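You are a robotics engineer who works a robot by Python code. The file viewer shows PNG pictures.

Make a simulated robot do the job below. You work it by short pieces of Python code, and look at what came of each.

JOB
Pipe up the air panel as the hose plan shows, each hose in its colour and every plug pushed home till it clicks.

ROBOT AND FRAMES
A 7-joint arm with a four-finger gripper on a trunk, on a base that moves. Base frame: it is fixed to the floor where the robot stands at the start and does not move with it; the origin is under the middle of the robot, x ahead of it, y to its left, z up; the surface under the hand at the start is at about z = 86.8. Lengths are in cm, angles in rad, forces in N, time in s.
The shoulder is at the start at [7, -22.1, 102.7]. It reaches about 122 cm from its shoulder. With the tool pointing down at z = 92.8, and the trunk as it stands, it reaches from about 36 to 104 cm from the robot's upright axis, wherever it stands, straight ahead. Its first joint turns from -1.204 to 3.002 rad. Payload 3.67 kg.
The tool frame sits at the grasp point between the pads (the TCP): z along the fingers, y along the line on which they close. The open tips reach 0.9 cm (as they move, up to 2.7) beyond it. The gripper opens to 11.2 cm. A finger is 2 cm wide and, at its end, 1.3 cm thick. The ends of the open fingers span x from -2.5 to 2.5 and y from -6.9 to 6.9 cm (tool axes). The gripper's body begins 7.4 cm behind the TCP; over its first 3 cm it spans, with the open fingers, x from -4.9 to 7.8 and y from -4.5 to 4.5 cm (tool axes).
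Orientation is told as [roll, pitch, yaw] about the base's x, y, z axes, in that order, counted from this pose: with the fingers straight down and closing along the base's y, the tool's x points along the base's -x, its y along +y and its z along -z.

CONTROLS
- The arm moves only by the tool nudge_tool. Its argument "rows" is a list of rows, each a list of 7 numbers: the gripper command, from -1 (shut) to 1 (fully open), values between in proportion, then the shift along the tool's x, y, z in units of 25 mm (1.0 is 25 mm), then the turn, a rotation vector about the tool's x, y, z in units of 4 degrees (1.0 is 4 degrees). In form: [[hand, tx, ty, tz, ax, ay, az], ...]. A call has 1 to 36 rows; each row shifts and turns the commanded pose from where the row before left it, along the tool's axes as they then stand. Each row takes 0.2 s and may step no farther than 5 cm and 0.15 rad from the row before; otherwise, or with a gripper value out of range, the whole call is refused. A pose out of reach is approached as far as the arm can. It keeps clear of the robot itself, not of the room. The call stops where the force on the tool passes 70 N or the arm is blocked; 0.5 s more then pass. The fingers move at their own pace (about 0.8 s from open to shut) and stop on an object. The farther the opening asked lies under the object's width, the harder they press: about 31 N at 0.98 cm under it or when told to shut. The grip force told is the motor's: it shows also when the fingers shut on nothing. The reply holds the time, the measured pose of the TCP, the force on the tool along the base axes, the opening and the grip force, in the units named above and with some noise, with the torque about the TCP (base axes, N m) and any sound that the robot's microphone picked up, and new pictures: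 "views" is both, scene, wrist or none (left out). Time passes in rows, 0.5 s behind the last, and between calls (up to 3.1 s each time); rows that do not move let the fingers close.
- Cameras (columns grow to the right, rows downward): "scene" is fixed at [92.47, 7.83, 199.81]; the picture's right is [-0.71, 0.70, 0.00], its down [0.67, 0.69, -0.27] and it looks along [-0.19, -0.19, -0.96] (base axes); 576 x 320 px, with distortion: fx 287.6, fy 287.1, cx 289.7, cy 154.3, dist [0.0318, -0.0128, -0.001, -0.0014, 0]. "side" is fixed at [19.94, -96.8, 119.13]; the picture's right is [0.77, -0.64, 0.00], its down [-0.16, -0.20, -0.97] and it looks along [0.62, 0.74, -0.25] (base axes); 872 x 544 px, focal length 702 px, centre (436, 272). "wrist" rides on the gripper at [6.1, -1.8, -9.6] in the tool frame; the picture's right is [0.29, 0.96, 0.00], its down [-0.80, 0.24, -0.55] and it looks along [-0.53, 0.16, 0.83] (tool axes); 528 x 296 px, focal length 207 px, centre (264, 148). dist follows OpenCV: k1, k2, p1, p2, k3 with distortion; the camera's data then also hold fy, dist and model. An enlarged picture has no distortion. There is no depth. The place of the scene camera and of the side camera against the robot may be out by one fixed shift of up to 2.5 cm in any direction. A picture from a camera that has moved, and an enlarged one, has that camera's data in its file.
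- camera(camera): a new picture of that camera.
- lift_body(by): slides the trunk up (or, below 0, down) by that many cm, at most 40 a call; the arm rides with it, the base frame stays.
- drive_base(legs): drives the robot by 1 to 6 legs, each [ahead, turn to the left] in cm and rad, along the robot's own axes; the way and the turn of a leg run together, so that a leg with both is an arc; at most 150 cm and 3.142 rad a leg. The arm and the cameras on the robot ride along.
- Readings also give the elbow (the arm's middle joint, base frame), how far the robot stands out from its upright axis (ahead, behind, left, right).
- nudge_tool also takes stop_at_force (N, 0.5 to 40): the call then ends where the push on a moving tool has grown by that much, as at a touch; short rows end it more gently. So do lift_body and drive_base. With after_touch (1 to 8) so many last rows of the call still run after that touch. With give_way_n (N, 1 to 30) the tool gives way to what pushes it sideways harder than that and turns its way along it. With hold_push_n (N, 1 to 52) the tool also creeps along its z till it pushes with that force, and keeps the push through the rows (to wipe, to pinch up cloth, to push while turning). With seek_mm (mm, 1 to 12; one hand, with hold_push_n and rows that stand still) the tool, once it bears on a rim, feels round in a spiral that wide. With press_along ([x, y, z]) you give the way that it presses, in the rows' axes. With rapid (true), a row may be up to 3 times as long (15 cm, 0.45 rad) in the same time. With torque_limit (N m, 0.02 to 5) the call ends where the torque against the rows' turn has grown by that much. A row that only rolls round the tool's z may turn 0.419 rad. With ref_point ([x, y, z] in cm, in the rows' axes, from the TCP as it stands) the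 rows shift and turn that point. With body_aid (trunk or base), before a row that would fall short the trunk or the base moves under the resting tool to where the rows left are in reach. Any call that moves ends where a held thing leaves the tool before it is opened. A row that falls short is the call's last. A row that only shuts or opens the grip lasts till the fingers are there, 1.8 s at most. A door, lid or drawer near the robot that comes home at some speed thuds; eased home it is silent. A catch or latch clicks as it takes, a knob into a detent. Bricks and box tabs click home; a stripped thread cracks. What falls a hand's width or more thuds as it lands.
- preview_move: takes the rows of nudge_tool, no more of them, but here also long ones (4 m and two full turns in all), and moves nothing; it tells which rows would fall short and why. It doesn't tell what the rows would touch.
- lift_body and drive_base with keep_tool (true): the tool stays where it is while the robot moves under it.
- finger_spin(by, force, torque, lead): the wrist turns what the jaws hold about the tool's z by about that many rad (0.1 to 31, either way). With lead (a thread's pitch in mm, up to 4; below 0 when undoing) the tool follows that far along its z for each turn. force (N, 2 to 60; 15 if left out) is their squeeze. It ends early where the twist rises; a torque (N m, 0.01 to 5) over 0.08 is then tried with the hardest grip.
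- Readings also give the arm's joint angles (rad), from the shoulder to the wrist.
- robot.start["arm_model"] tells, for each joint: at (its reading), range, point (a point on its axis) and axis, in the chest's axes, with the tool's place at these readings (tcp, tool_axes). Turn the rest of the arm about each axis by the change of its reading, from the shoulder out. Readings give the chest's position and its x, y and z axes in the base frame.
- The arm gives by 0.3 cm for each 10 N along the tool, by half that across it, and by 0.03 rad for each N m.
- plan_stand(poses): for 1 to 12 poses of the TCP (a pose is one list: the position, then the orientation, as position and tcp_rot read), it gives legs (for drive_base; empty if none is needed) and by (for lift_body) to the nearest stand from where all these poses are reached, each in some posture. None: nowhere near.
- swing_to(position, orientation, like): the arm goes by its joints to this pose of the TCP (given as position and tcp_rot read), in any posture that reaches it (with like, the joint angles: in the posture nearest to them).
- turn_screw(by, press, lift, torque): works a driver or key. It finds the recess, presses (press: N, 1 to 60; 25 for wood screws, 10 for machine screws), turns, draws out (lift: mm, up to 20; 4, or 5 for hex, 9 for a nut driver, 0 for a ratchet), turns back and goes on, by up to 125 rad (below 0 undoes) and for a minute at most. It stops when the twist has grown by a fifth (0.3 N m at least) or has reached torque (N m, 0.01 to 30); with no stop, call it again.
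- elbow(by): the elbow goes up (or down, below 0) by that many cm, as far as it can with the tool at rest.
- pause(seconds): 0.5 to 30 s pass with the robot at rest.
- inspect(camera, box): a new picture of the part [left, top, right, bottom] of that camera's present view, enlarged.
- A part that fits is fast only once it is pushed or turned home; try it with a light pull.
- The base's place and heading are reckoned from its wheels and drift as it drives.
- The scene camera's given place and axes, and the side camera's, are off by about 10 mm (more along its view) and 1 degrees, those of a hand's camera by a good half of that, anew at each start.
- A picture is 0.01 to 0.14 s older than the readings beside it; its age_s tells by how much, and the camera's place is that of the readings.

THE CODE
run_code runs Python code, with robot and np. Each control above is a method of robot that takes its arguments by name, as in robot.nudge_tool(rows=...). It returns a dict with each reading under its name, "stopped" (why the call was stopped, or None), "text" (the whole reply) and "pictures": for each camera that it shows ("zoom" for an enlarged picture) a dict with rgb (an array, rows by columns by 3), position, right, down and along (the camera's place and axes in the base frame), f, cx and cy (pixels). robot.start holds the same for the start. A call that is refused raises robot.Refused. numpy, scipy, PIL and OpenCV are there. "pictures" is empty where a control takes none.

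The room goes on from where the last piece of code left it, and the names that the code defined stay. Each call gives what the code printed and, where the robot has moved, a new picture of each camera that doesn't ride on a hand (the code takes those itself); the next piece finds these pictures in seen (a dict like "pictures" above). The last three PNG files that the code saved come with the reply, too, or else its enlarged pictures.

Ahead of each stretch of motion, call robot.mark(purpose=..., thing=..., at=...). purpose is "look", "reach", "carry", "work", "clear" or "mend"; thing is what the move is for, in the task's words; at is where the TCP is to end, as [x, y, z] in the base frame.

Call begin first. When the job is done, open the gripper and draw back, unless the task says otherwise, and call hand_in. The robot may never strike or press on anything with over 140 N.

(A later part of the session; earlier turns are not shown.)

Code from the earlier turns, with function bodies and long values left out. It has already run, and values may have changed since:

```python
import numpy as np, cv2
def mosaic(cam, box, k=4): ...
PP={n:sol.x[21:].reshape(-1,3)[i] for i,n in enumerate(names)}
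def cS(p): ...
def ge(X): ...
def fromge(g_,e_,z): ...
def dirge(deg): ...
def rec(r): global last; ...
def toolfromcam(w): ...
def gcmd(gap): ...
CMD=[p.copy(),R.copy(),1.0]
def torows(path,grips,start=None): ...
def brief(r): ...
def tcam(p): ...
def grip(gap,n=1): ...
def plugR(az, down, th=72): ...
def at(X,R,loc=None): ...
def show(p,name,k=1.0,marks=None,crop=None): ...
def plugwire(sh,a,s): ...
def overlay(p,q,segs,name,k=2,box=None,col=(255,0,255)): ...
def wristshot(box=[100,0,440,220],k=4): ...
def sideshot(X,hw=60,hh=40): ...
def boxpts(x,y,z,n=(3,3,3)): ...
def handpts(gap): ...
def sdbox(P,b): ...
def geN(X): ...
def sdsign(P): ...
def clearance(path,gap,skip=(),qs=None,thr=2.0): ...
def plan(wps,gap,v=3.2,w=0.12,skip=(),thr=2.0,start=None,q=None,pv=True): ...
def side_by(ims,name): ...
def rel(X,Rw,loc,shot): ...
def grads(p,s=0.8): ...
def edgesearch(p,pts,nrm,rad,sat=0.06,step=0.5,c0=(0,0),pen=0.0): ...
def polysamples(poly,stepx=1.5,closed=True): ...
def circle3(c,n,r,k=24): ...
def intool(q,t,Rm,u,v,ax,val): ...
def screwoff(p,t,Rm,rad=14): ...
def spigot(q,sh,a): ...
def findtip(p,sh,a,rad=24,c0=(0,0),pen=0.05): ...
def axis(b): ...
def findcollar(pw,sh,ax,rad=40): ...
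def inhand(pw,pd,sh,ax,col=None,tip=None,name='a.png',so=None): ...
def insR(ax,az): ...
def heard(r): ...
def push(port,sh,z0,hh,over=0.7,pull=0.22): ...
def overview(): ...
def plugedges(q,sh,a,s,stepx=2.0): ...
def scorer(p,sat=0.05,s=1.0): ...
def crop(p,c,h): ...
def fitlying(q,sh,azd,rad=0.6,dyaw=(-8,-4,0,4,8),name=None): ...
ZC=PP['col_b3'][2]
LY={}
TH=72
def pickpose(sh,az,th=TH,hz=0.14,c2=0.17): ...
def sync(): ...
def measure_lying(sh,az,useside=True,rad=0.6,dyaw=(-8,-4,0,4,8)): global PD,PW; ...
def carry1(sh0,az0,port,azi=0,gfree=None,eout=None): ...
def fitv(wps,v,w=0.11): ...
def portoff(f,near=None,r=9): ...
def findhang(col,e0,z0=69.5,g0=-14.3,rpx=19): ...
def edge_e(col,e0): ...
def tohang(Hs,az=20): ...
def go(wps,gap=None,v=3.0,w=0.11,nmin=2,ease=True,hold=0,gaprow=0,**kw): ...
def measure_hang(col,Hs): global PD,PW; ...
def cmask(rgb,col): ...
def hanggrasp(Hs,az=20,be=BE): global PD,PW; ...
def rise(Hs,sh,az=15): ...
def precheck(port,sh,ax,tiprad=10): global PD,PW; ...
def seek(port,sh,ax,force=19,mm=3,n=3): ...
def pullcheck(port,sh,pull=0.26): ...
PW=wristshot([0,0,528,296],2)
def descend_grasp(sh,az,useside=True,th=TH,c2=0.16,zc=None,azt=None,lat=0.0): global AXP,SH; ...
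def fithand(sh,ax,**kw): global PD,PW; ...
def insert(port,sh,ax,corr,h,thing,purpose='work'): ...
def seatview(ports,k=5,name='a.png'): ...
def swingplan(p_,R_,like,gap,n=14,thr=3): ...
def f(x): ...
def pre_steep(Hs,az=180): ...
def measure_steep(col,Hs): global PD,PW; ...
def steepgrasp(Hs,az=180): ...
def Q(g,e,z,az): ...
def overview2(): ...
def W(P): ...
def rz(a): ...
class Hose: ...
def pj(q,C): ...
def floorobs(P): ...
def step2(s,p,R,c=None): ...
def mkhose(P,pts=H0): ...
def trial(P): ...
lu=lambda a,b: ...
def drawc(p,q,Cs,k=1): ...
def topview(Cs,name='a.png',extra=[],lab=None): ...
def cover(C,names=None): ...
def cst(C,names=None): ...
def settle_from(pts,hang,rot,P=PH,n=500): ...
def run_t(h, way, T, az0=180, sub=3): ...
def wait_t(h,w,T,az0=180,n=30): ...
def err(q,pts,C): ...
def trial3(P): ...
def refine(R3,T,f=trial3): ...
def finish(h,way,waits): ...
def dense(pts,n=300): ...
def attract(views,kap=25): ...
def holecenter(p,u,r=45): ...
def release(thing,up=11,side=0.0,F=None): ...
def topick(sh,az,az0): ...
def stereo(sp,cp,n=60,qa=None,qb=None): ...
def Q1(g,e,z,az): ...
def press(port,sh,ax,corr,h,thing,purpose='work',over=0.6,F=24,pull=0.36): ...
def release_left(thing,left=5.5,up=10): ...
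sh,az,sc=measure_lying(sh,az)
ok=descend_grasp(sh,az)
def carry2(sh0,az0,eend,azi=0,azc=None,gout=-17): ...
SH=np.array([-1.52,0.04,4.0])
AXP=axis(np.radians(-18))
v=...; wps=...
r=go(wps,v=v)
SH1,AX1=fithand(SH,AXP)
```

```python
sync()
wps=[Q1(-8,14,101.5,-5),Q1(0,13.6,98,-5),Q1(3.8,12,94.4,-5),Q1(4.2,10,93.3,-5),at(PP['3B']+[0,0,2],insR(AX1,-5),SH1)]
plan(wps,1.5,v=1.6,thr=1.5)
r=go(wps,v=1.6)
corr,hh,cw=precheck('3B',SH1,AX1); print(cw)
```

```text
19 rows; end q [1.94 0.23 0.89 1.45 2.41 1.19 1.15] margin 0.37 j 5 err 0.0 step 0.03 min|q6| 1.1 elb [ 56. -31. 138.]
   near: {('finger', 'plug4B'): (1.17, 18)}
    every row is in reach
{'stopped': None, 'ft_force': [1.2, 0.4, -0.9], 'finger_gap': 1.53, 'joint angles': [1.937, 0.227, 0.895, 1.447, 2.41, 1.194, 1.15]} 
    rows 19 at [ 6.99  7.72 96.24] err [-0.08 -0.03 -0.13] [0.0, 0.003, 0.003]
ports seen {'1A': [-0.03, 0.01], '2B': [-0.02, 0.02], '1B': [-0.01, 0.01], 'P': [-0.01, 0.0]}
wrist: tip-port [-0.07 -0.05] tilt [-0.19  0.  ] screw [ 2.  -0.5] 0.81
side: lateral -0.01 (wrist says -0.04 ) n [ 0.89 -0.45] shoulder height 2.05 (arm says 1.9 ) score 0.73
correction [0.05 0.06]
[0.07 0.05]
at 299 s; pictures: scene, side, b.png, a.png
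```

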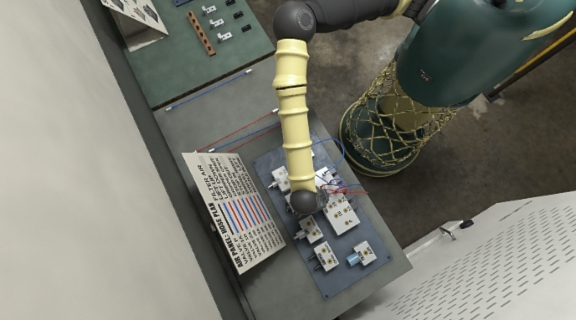

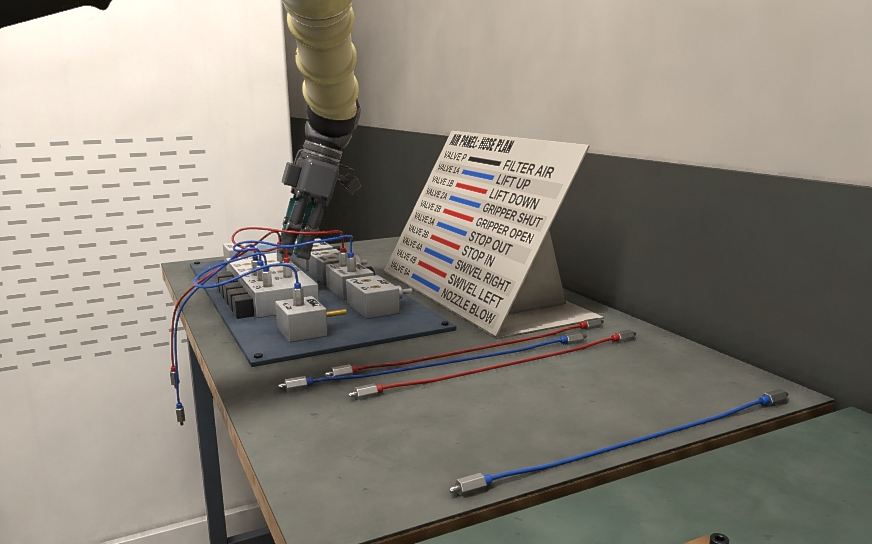

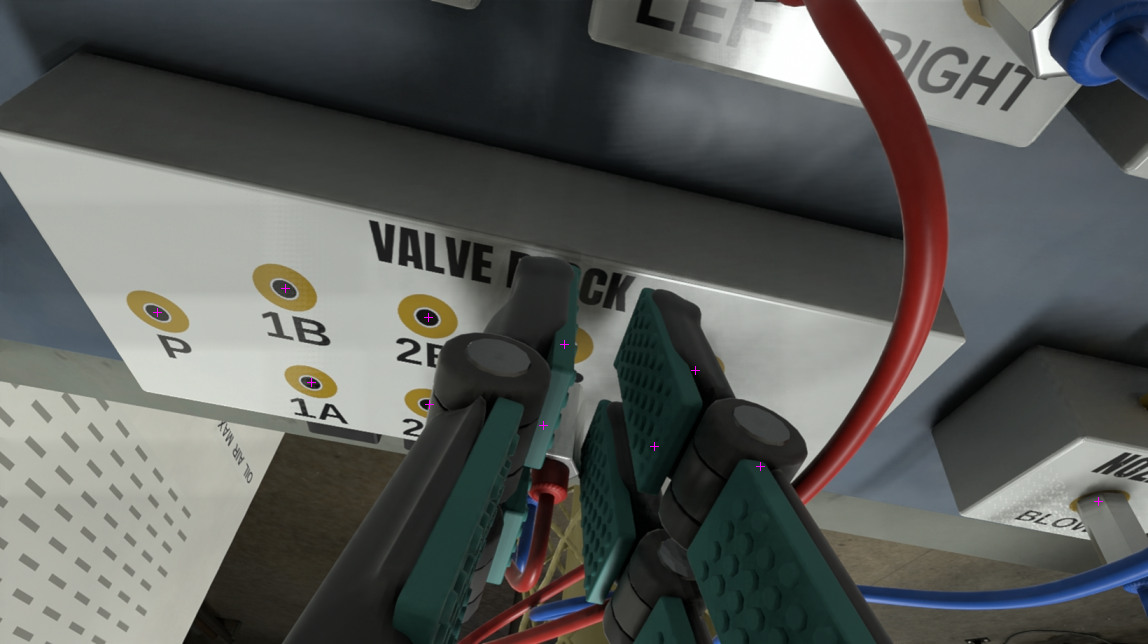

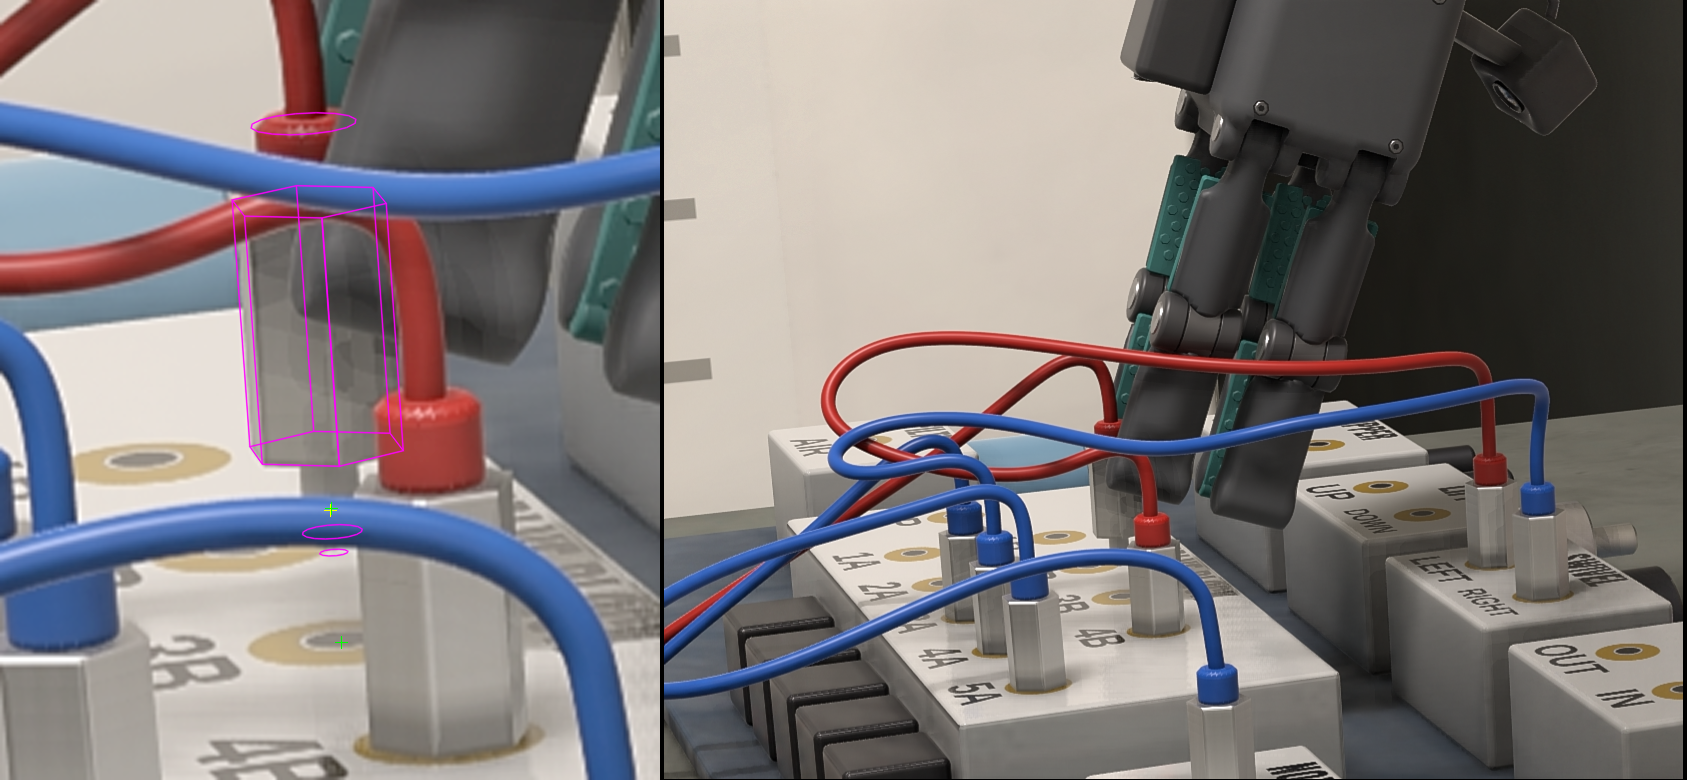

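```python
ok=press('3B',SH1,AX1,cw,1.92,'red hose plug into valve 3B'); print(ok)
pd=sideshot(PP['3B']+[0,0,3],70,50); show(pd,'a.png',1.5)
ps=mosaic('scene',[150,55,310,165],6)
shb,azb,sc=fitlying(cS(ps),fromge(35.7,-32.3,ZC),-4,rad=0.8,name='c.png'); print(ge(shb),azb,sc); LY['b5']=(shb,azb)
show(ps,'b.png',2,crop=[300,900,1300,1320])
```

```text
{'stopped': None, 'ft_force': [-0.7, 0.9, 13.0], 'finger_gap': 1.53} heard: snap shoulder [-0.09 -0.03  0.1 ] tilt [-0.9  0.3]
{'stopped': None, 'ft_force': [-1.8, 0.6, -3.2], 'finger_gap': 1.53, 'joint angles': [1.915, 0.22, 0.888, 1.44, 2.4, 1.176, 1.148]} 
    rows 4 at [ 7.05  7.8  94.35] err [-0.08 -0.02 -0.29] [0.001, 0.003, 0.002]
pull [-1.1, 1.53, -3.32] rose by -0.07 
True
[ 36.07 -32.05  86.74] -4.783379559900563 0.9866875893298013
at 302 s; pictures: scene, side, a.png, c.png, b.png
```

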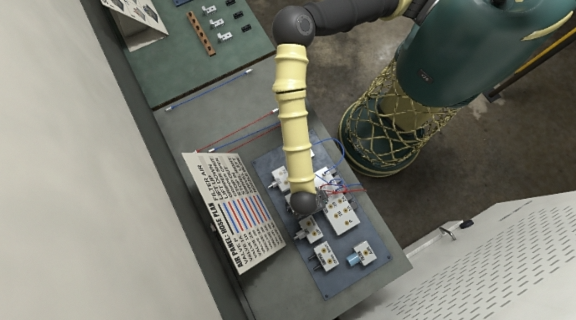

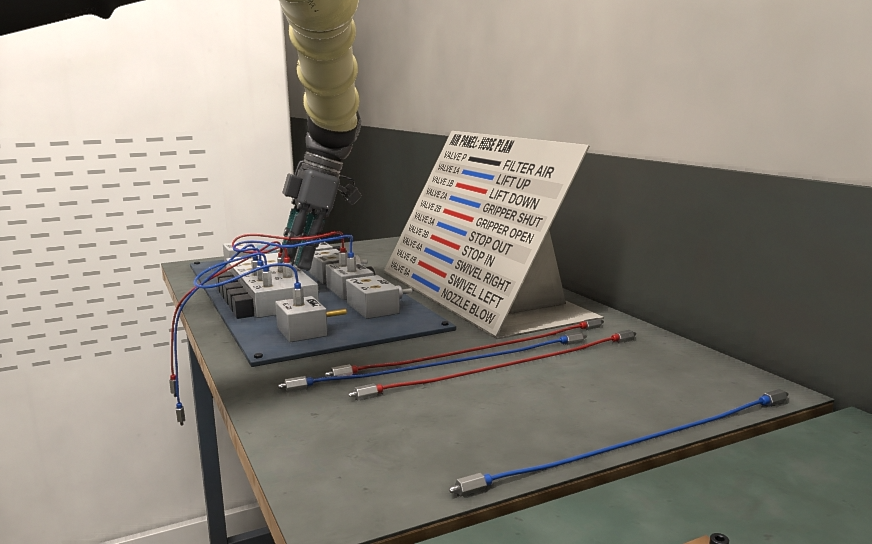

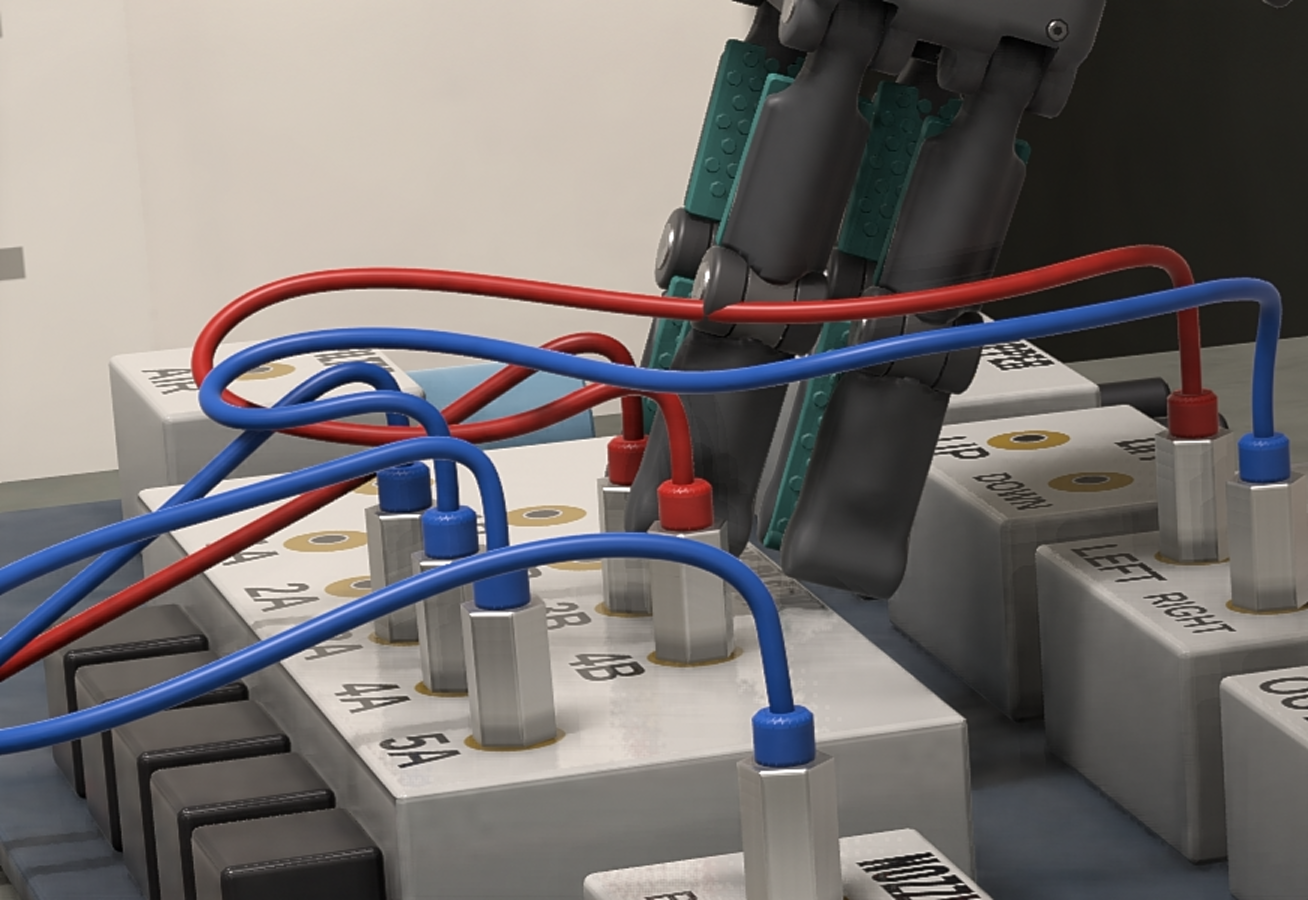

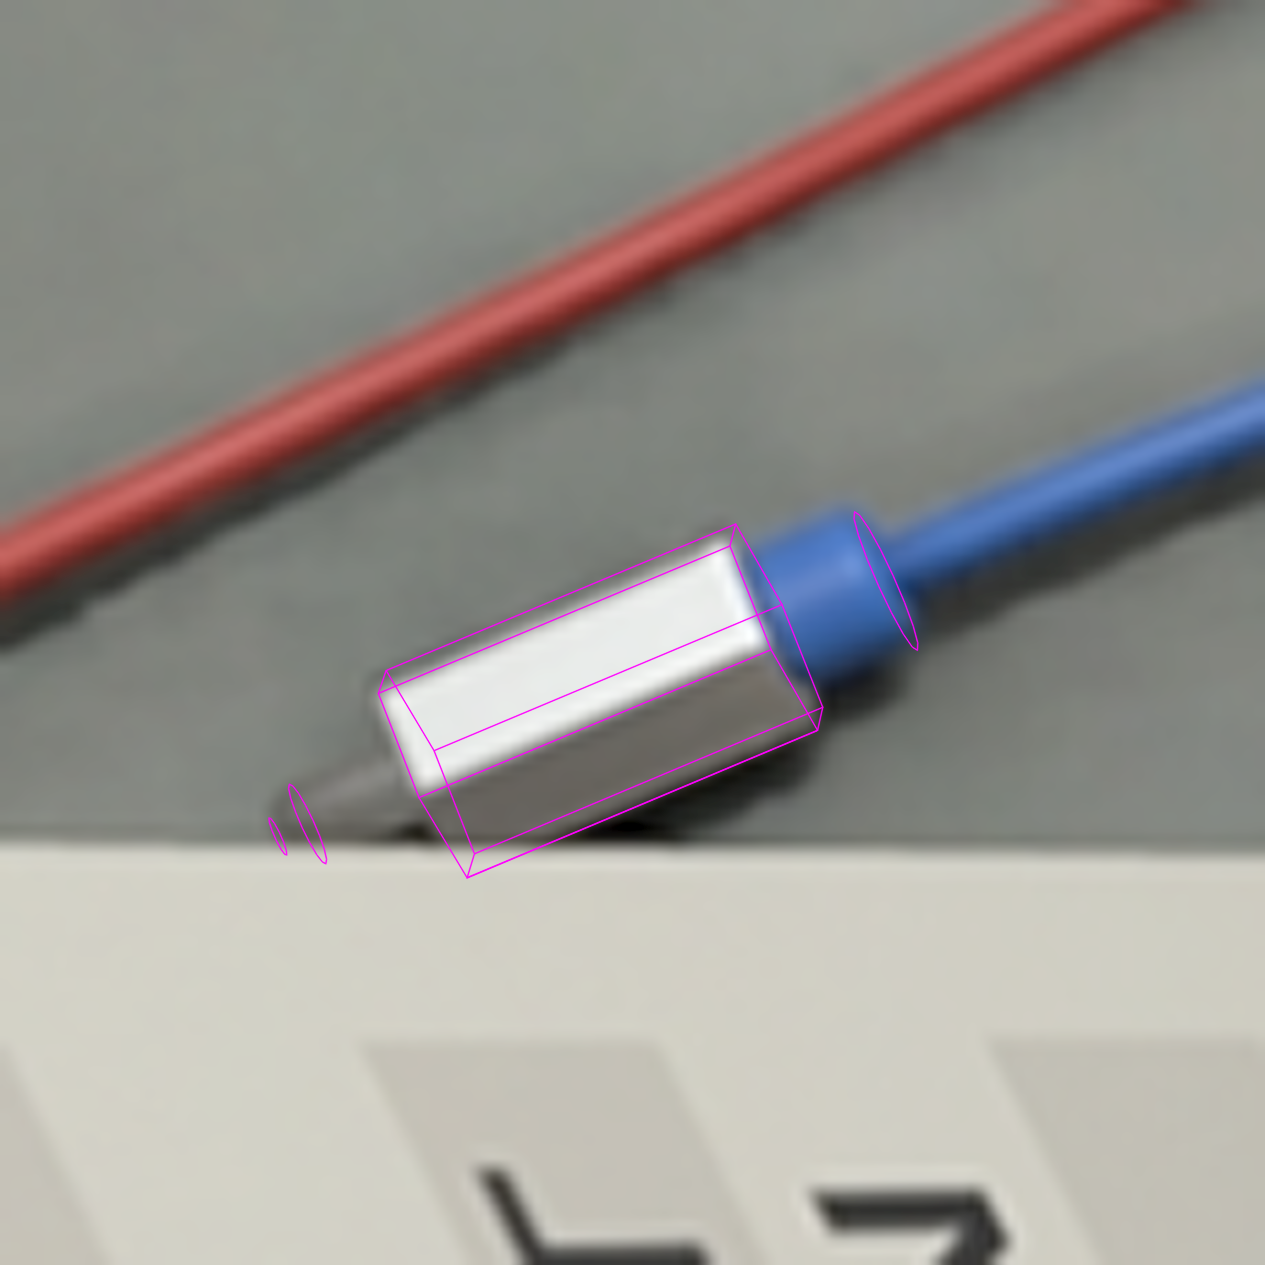

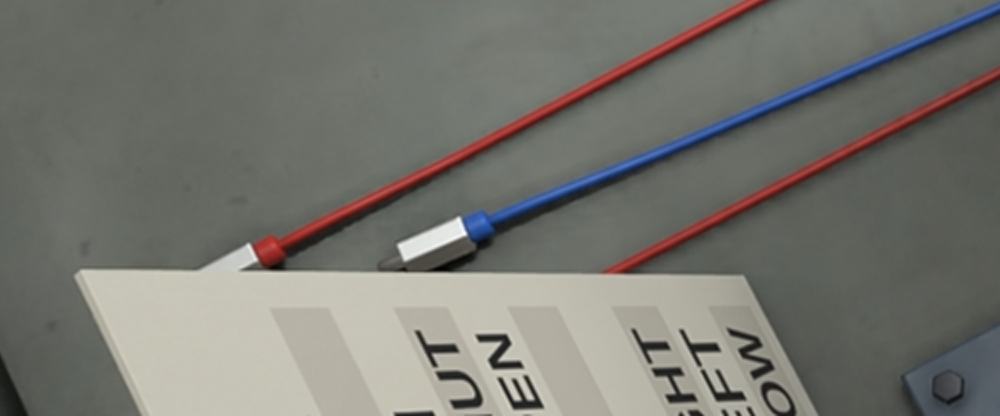

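```python
sh,az,sc=fitlying(cS(ps),*LY['b1']); az=1.0; print(ge(sh))
w0=release_left('red hose plug in valve 3B',left=3.5,up=10)
r=go(w0,v=1.7)
wps=topick(sh,az,-5); v=fitv(wps,3.4,0.12); plan(wps,2.4,v=v,w=0.12)
A9,B9=overview2()
```

```text
[ 44.24 -57.96  86.74]
{'stopped': None, 'time_s': 303.4, 'ft_force': [0.5, 0.2, 0.2], 'wrist_torque': [0.01, -0.02, 0.03], 'finger_gap': 2.16, 'gripper_force': 0.0, 'joint angles': [1.913, 0.222, 0.888, 1.438, 2.4, 1.178, 1.147], 'elbow': [56.45, -30.7, 136.94]}
    mean force: [-0.45, 0.58, 0.19] | joints allow a turn about the tool's z of: [2.094, -4.363]
{'stopped': None, 'ft_force': [0.9, -0.3, -0.1], 'finger_gap': 2.16, 'joint angles': [1.962, 0.157, 0.962, 1.26, 2.466, 1.36, 1.119]} 
    rows 10 at [ 10.52  12.06 104.51] err [0.   0.06 0.15] [0.001, -0.001, -0.0]
28 rows; end q [ 1.62  1.17  1.01  1.44 -0.23  0.47  2.09] margin 0.41 j 5 err 0.0 step 0.36 min|q6| 0.47 elb [ 30. -69. 121.]
   near: {('finger', 'table'): (1.93, 27)}
    every row is in reach
at 306 s; pictures: scene, side, a.png, b.png
```

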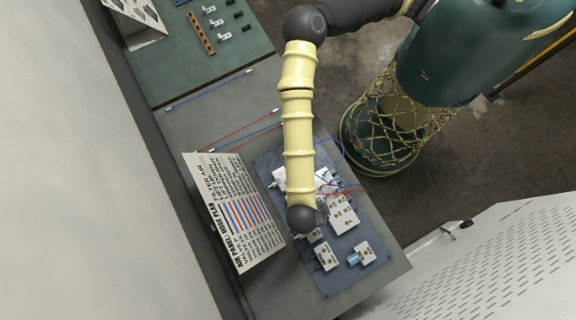

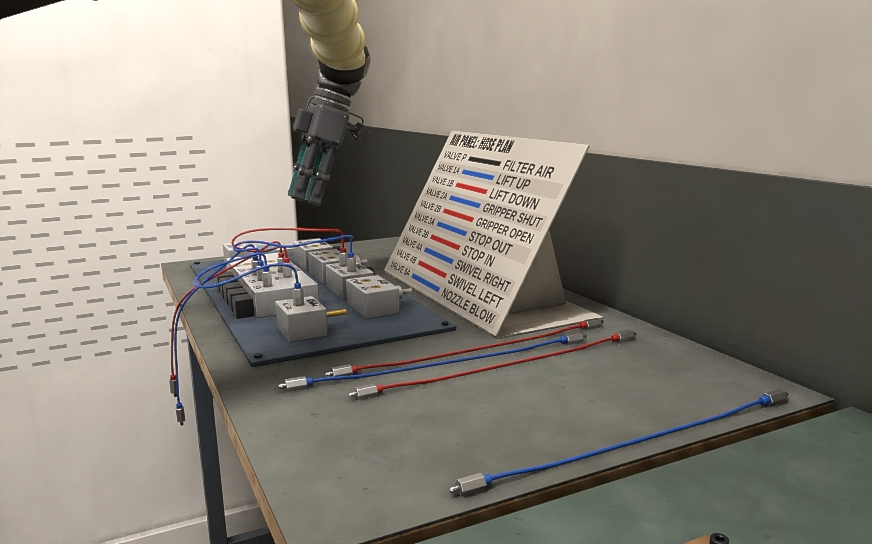

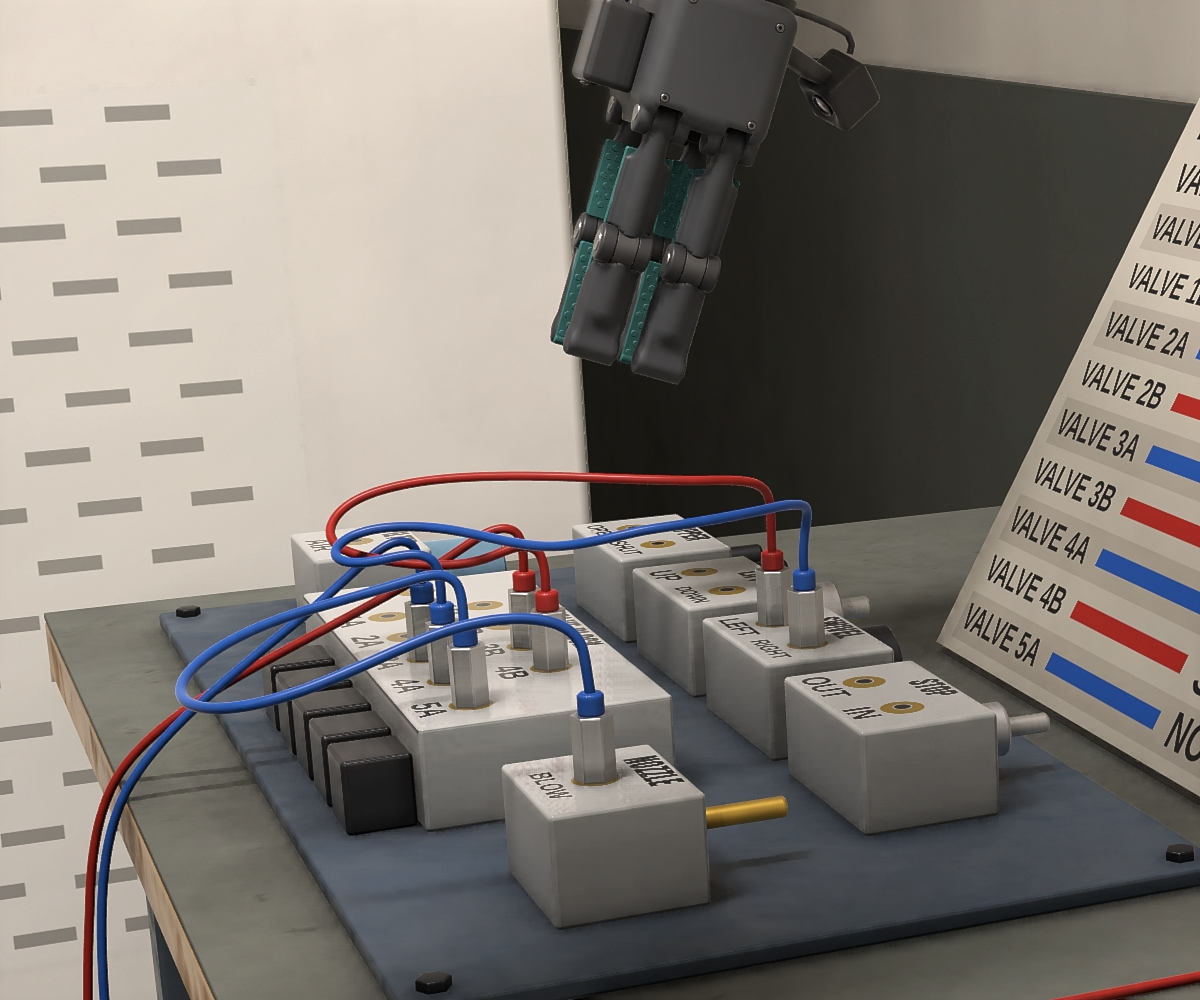

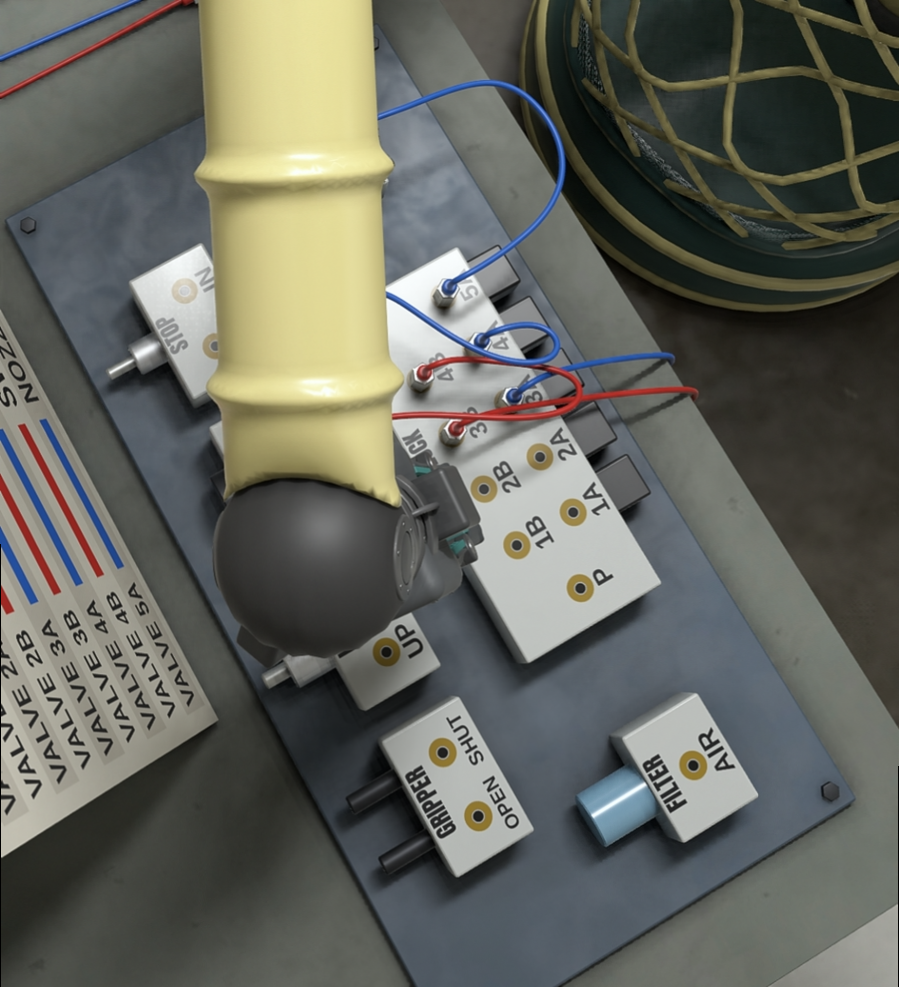

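```python
robot.mark(purpose='reach',thing='blue hose for valve 2A, first plug',at=pickpose(sh,az)[0].tolist())
r=go(wps,gap=2.4,v=v,w=0.12)
sh,az,sc=measure_lying(sh,az)
```

```text
{'stopped': None, 'ft_force': [-1.4, 0.5, 0.9], 'finger_gap': 2.35, 'joint angles': [1.763, 1.124, 0.792, 1.449, -0.274, 0.499, 2.238]} 
    rows 28 at [ 40.7  -57.93  91.41] err [-0.1   0.12  0.23] [0.004, -0.0, -0.006]
screw [ 4. -3.] 0.73 [ 0.06 -0.04  0.05]
plug [ 44.2  -57.86  86.74] -0.7 score 0.8
at 313 s; pictures: scene, side, b.png, a.png
```

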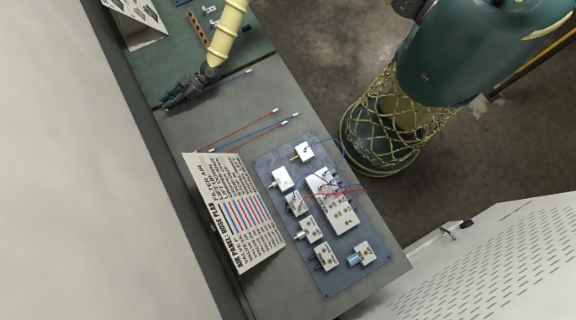

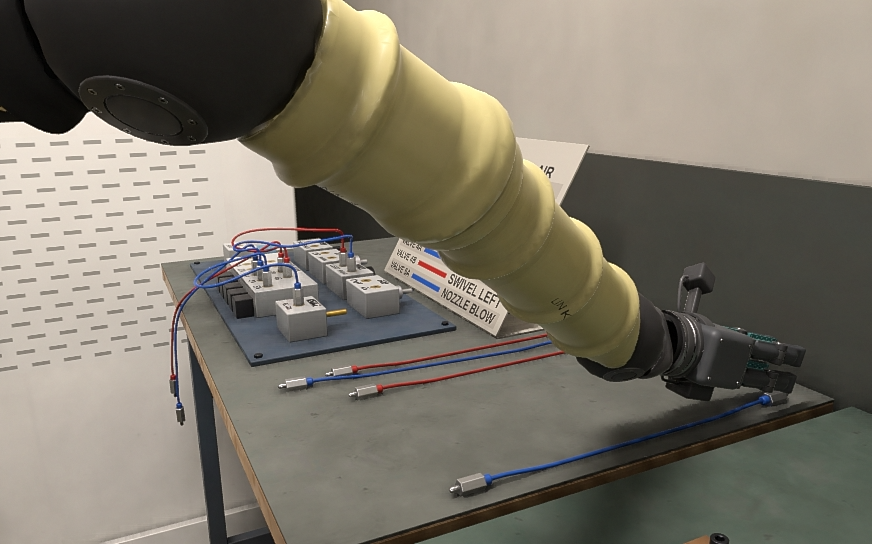

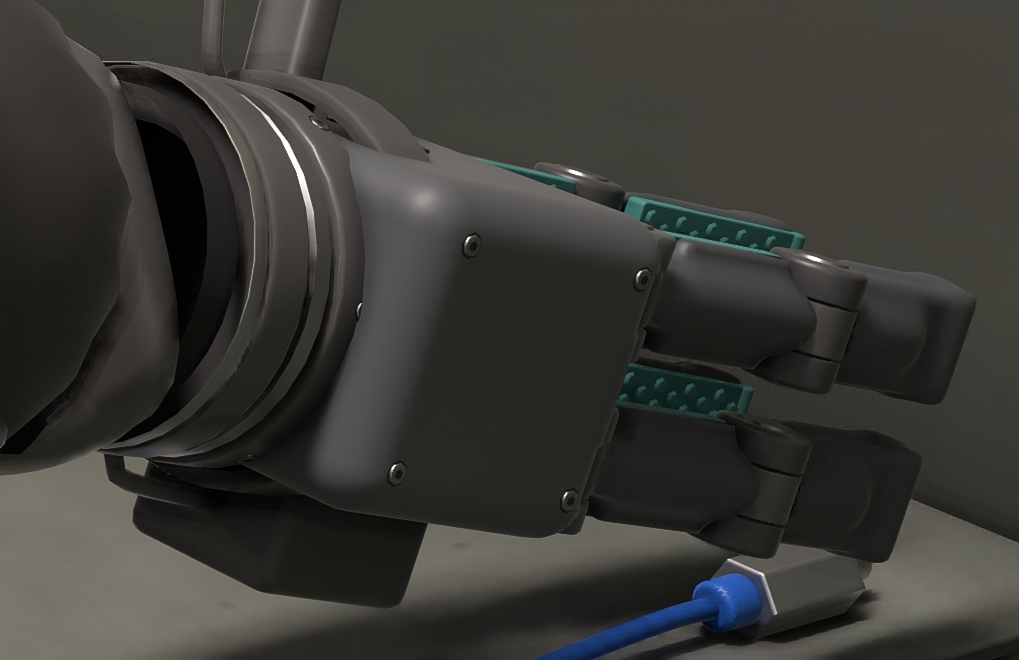

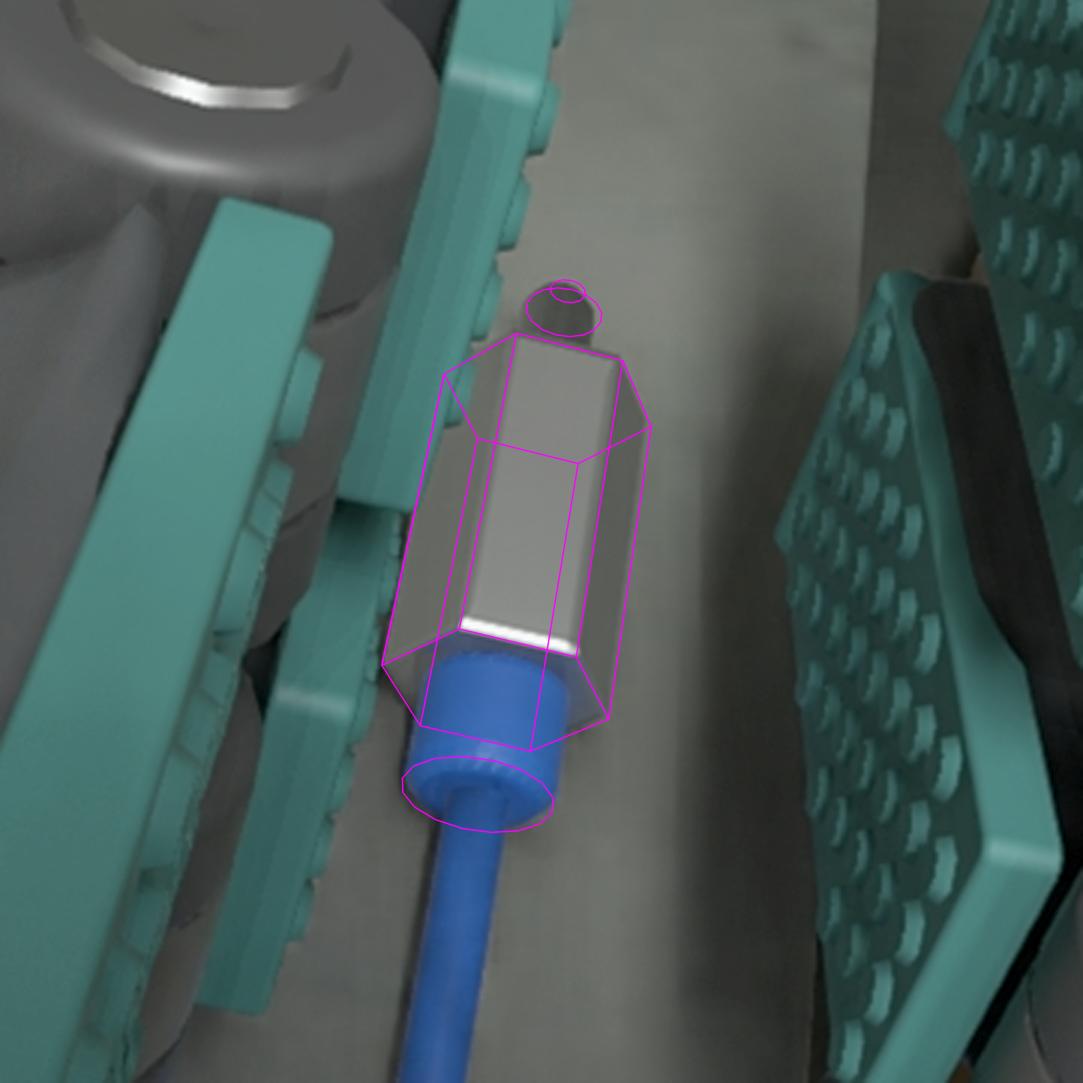

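```python
ok=descend_grasp(sh,az,c2=0.19); print(ok)
if ok:
    wps=carry2(sh,az,18,0,azc=0); v=fitv(wps,3.2); print(v); plan(wps,1.5,v=3.4,w=0.11)
```

```text
{'stopped': None, 'ft_force': [0.6, -0.5, -0.3], 'finger_gap': 2.35, 'joint angles': [1.714, 1.11, 0.812, 1.435, -0.305, 0.536, 2.276]} 
    rows 6 at [ 40.68 -57.86  89.35] err [-0.03 -0.05 -0.04] [-0.004, -0.007, 0.007]
screw [-2.  -1.5] 0.71 [-0.02  0.03  0.03]
plug [ 44.24 -57.82  86.74] 0.3 score 0.74
shoulder in tool [-1.43 -0.04  4.22] C2 clear 0.36 axis over C1 0.53
NOT SHUT
False
at 314 s; pictures: scene, side, b.png, a.png
```

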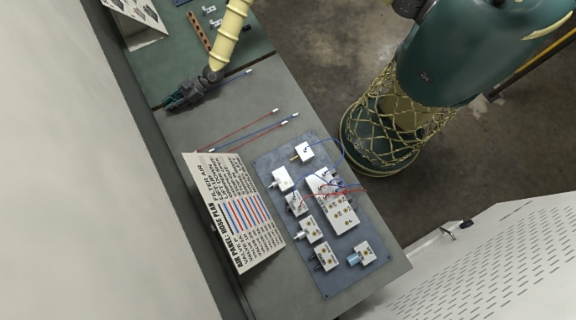

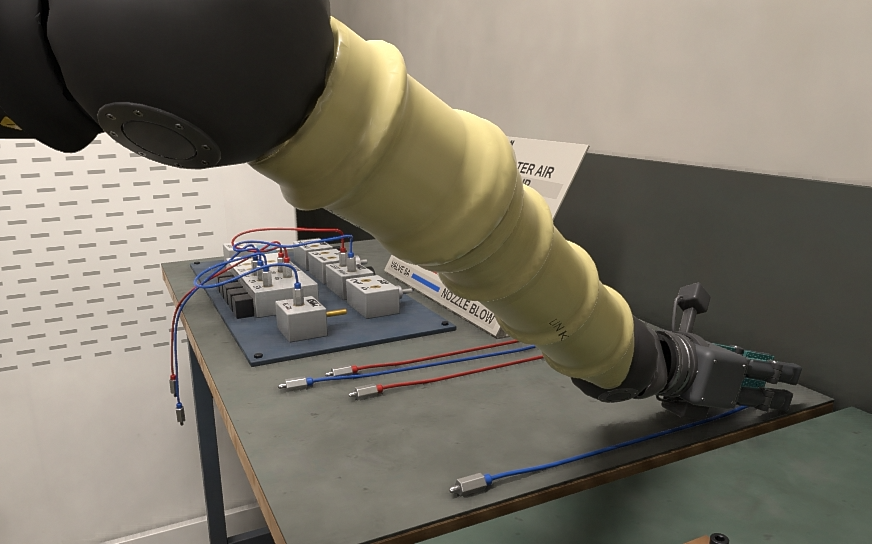

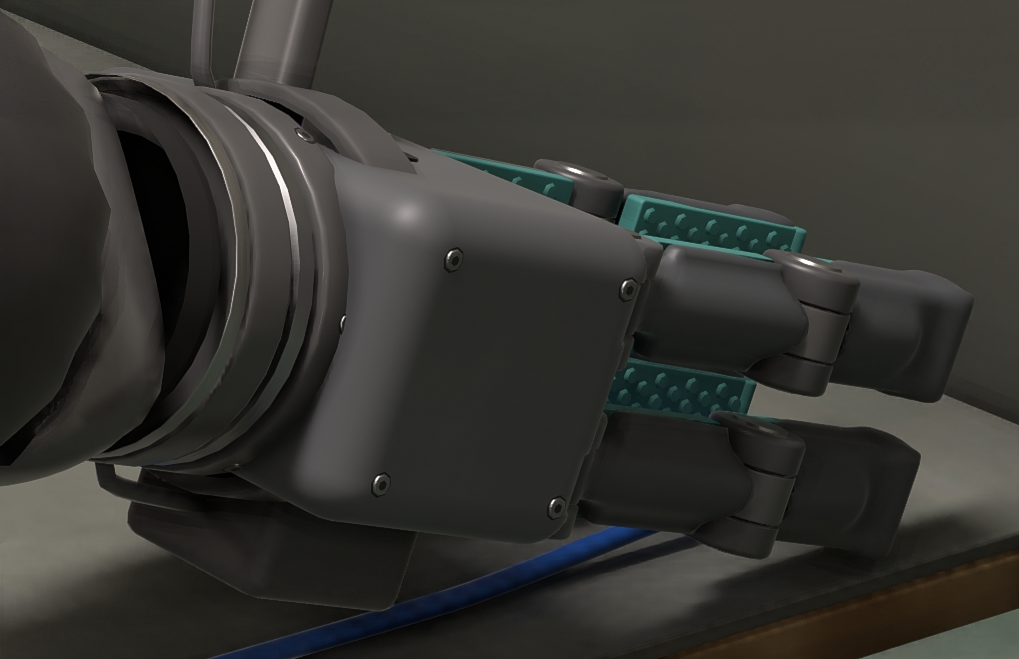

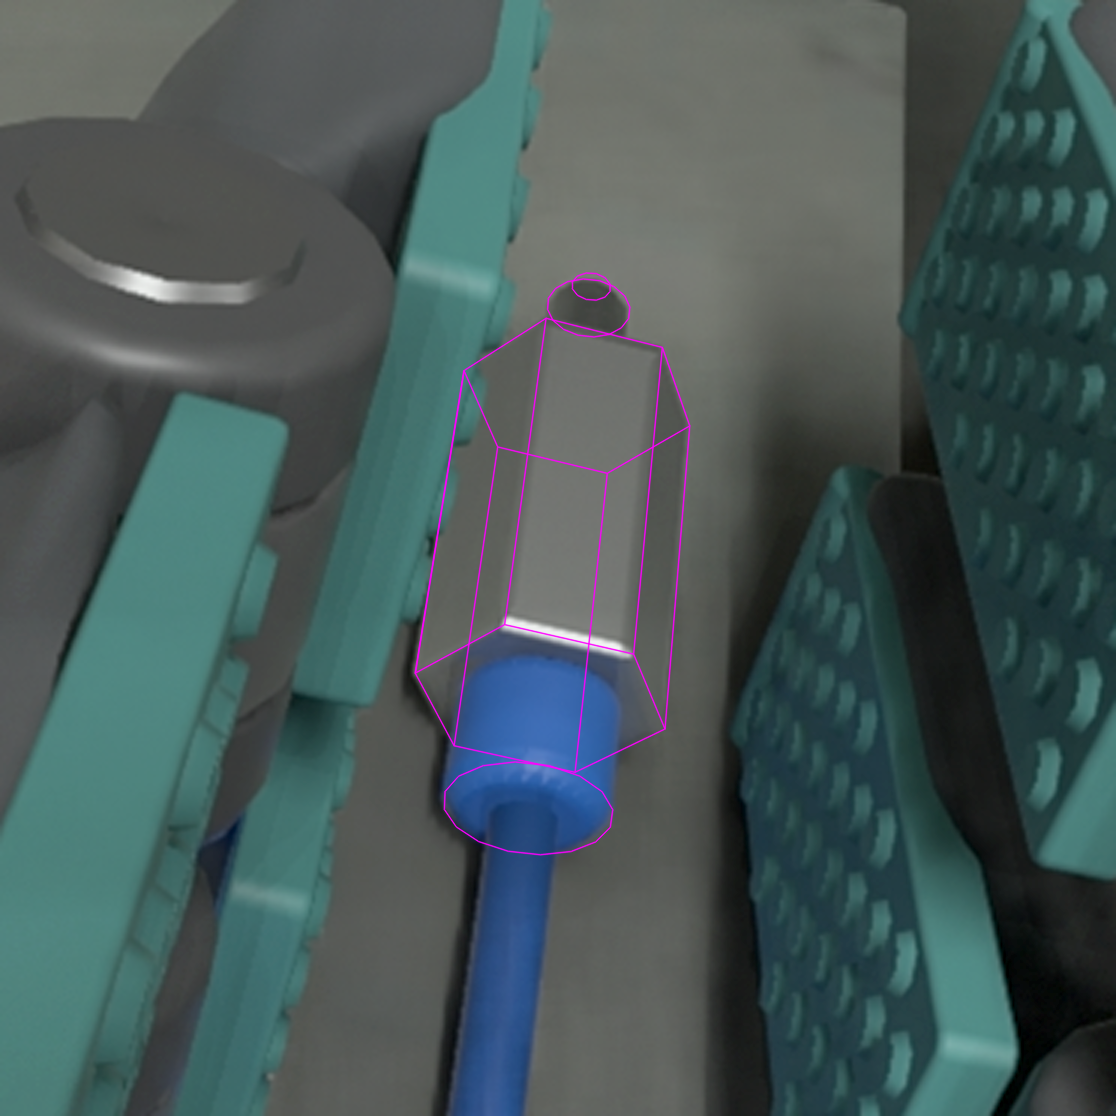

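```python
def shut_adj(loc,a,d):
    global SH,AXP
    R=CMD[1]; tgt=CMD[0]+d*a; g_=gcmd(0)
    r=rec(robot.nudge_tool(rows=torows([(tgt,R)],[CMD[2]])+[[g_,0,0,0,0,0,0]])) if abs(d)>0.06 else rec(robot.nudge_tool(rows=[[g_,0,0,0,0,0,0]]))
    if abs(d)>0.06: CMD[0]=tgt; loc=loc-R.T@(d*a)
    CMD[2]=g_; brief(r); SH=np.array([loc[0]+.0,0.04,loc[2]+.08]); AXP=axis(np.radians(-18.5))
    pw=wristshot([200,80,340,230],6); overlay(pw,tcam(pw),plugwire(SH,AXP,np.array([0,1.,0])),'c.png',2)
    return 1.25<r['finger_gap']<1.6
def descend_grasp(sh,az,useside=True,th=TH,c2=0.16,zc=None,azt=None,lat=0.0):
    zc=ZC if zc is None else zc
    pg,R=pickpose(sh,az if azt is None else azt,th=th,hz=0.2,c2=c2); pg=pg+lat*R[:,1]
    if azt is not None: pg=pg+(-1.9)*(dirge(az)-dirge(azt))
    t,Rm=toolfromcam(PW); CMD[0],CMD[1]=t.copy(),Rm.copy()
    r=go([(pg,R)],v=0.6,stop_at_force=4)
    sh1,az1,sc=measure_lying(np.r_[sh[:2],zc if useside else sh[2]],az,useside,rad=0.35,dyaw=(0,))
    t,Rm=toolfromcam(PW); a=dirge(az1 if azt is None else azt); loc=Rm.T@(sh1-t)
    c2_=(sh1-(t+Rm@[2.5,0,2.6]))@a; h1=(sh1-(t+Rm@[-2.5,0,2.6]))[2]
    print('shoulder in tool',loc,'C2 clear',round(c2_,2),'axis over C1',round(h1,2))
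    if not(-0.2<c2_<0.55 and 0.25<h1<0.75 and abs(loc[1])<0.6): print('NOT SHUT'); return False
    return shut_adj(loc,a,(c2_-c2) if abs(c2_-c2)>0.12 else 0)
ok=shut_adj(np.array([-1.43,-0.04,4.22]),dirge(0),0.2); print(ok)
if ok:
    wps=carry2(sh,az,18,0,azc=0); v=fitv(wps,3.2); print(v); plan(wps,1.5,v=3.4,w=0.11)
```

```text
{'stopped': None, 'time_s': 315.1, 'ft_force': [-0.8, -0.2, -0.1], 'wrist_torque': [0.03, -0.01, 0.0], 'finger_gap': 1.52, 'gripper_force': 30.8, 'joint angles': [1.716, 1.105, 0.808, 1.428, -0.297, 0.531, 2.271], 'elbow': [32.66, -67.26, 123.31]}
    joints allow a turn about the tool's z of: [1.92, -6.283]
True
4.099999999999997
43 rows; end q [ 2.61 -0.37  0.13  2.16  0.8  -0.76  2.92] margin 0.03 j 2 err 26.29 step 0.3 min|q6| 0.12 elb [ 35.  -3. 162.]
   near: {('finger', 'table'): (1.31, 0)}
    every row is in reach
at 315 s; pictures: scene, side, c.png
```

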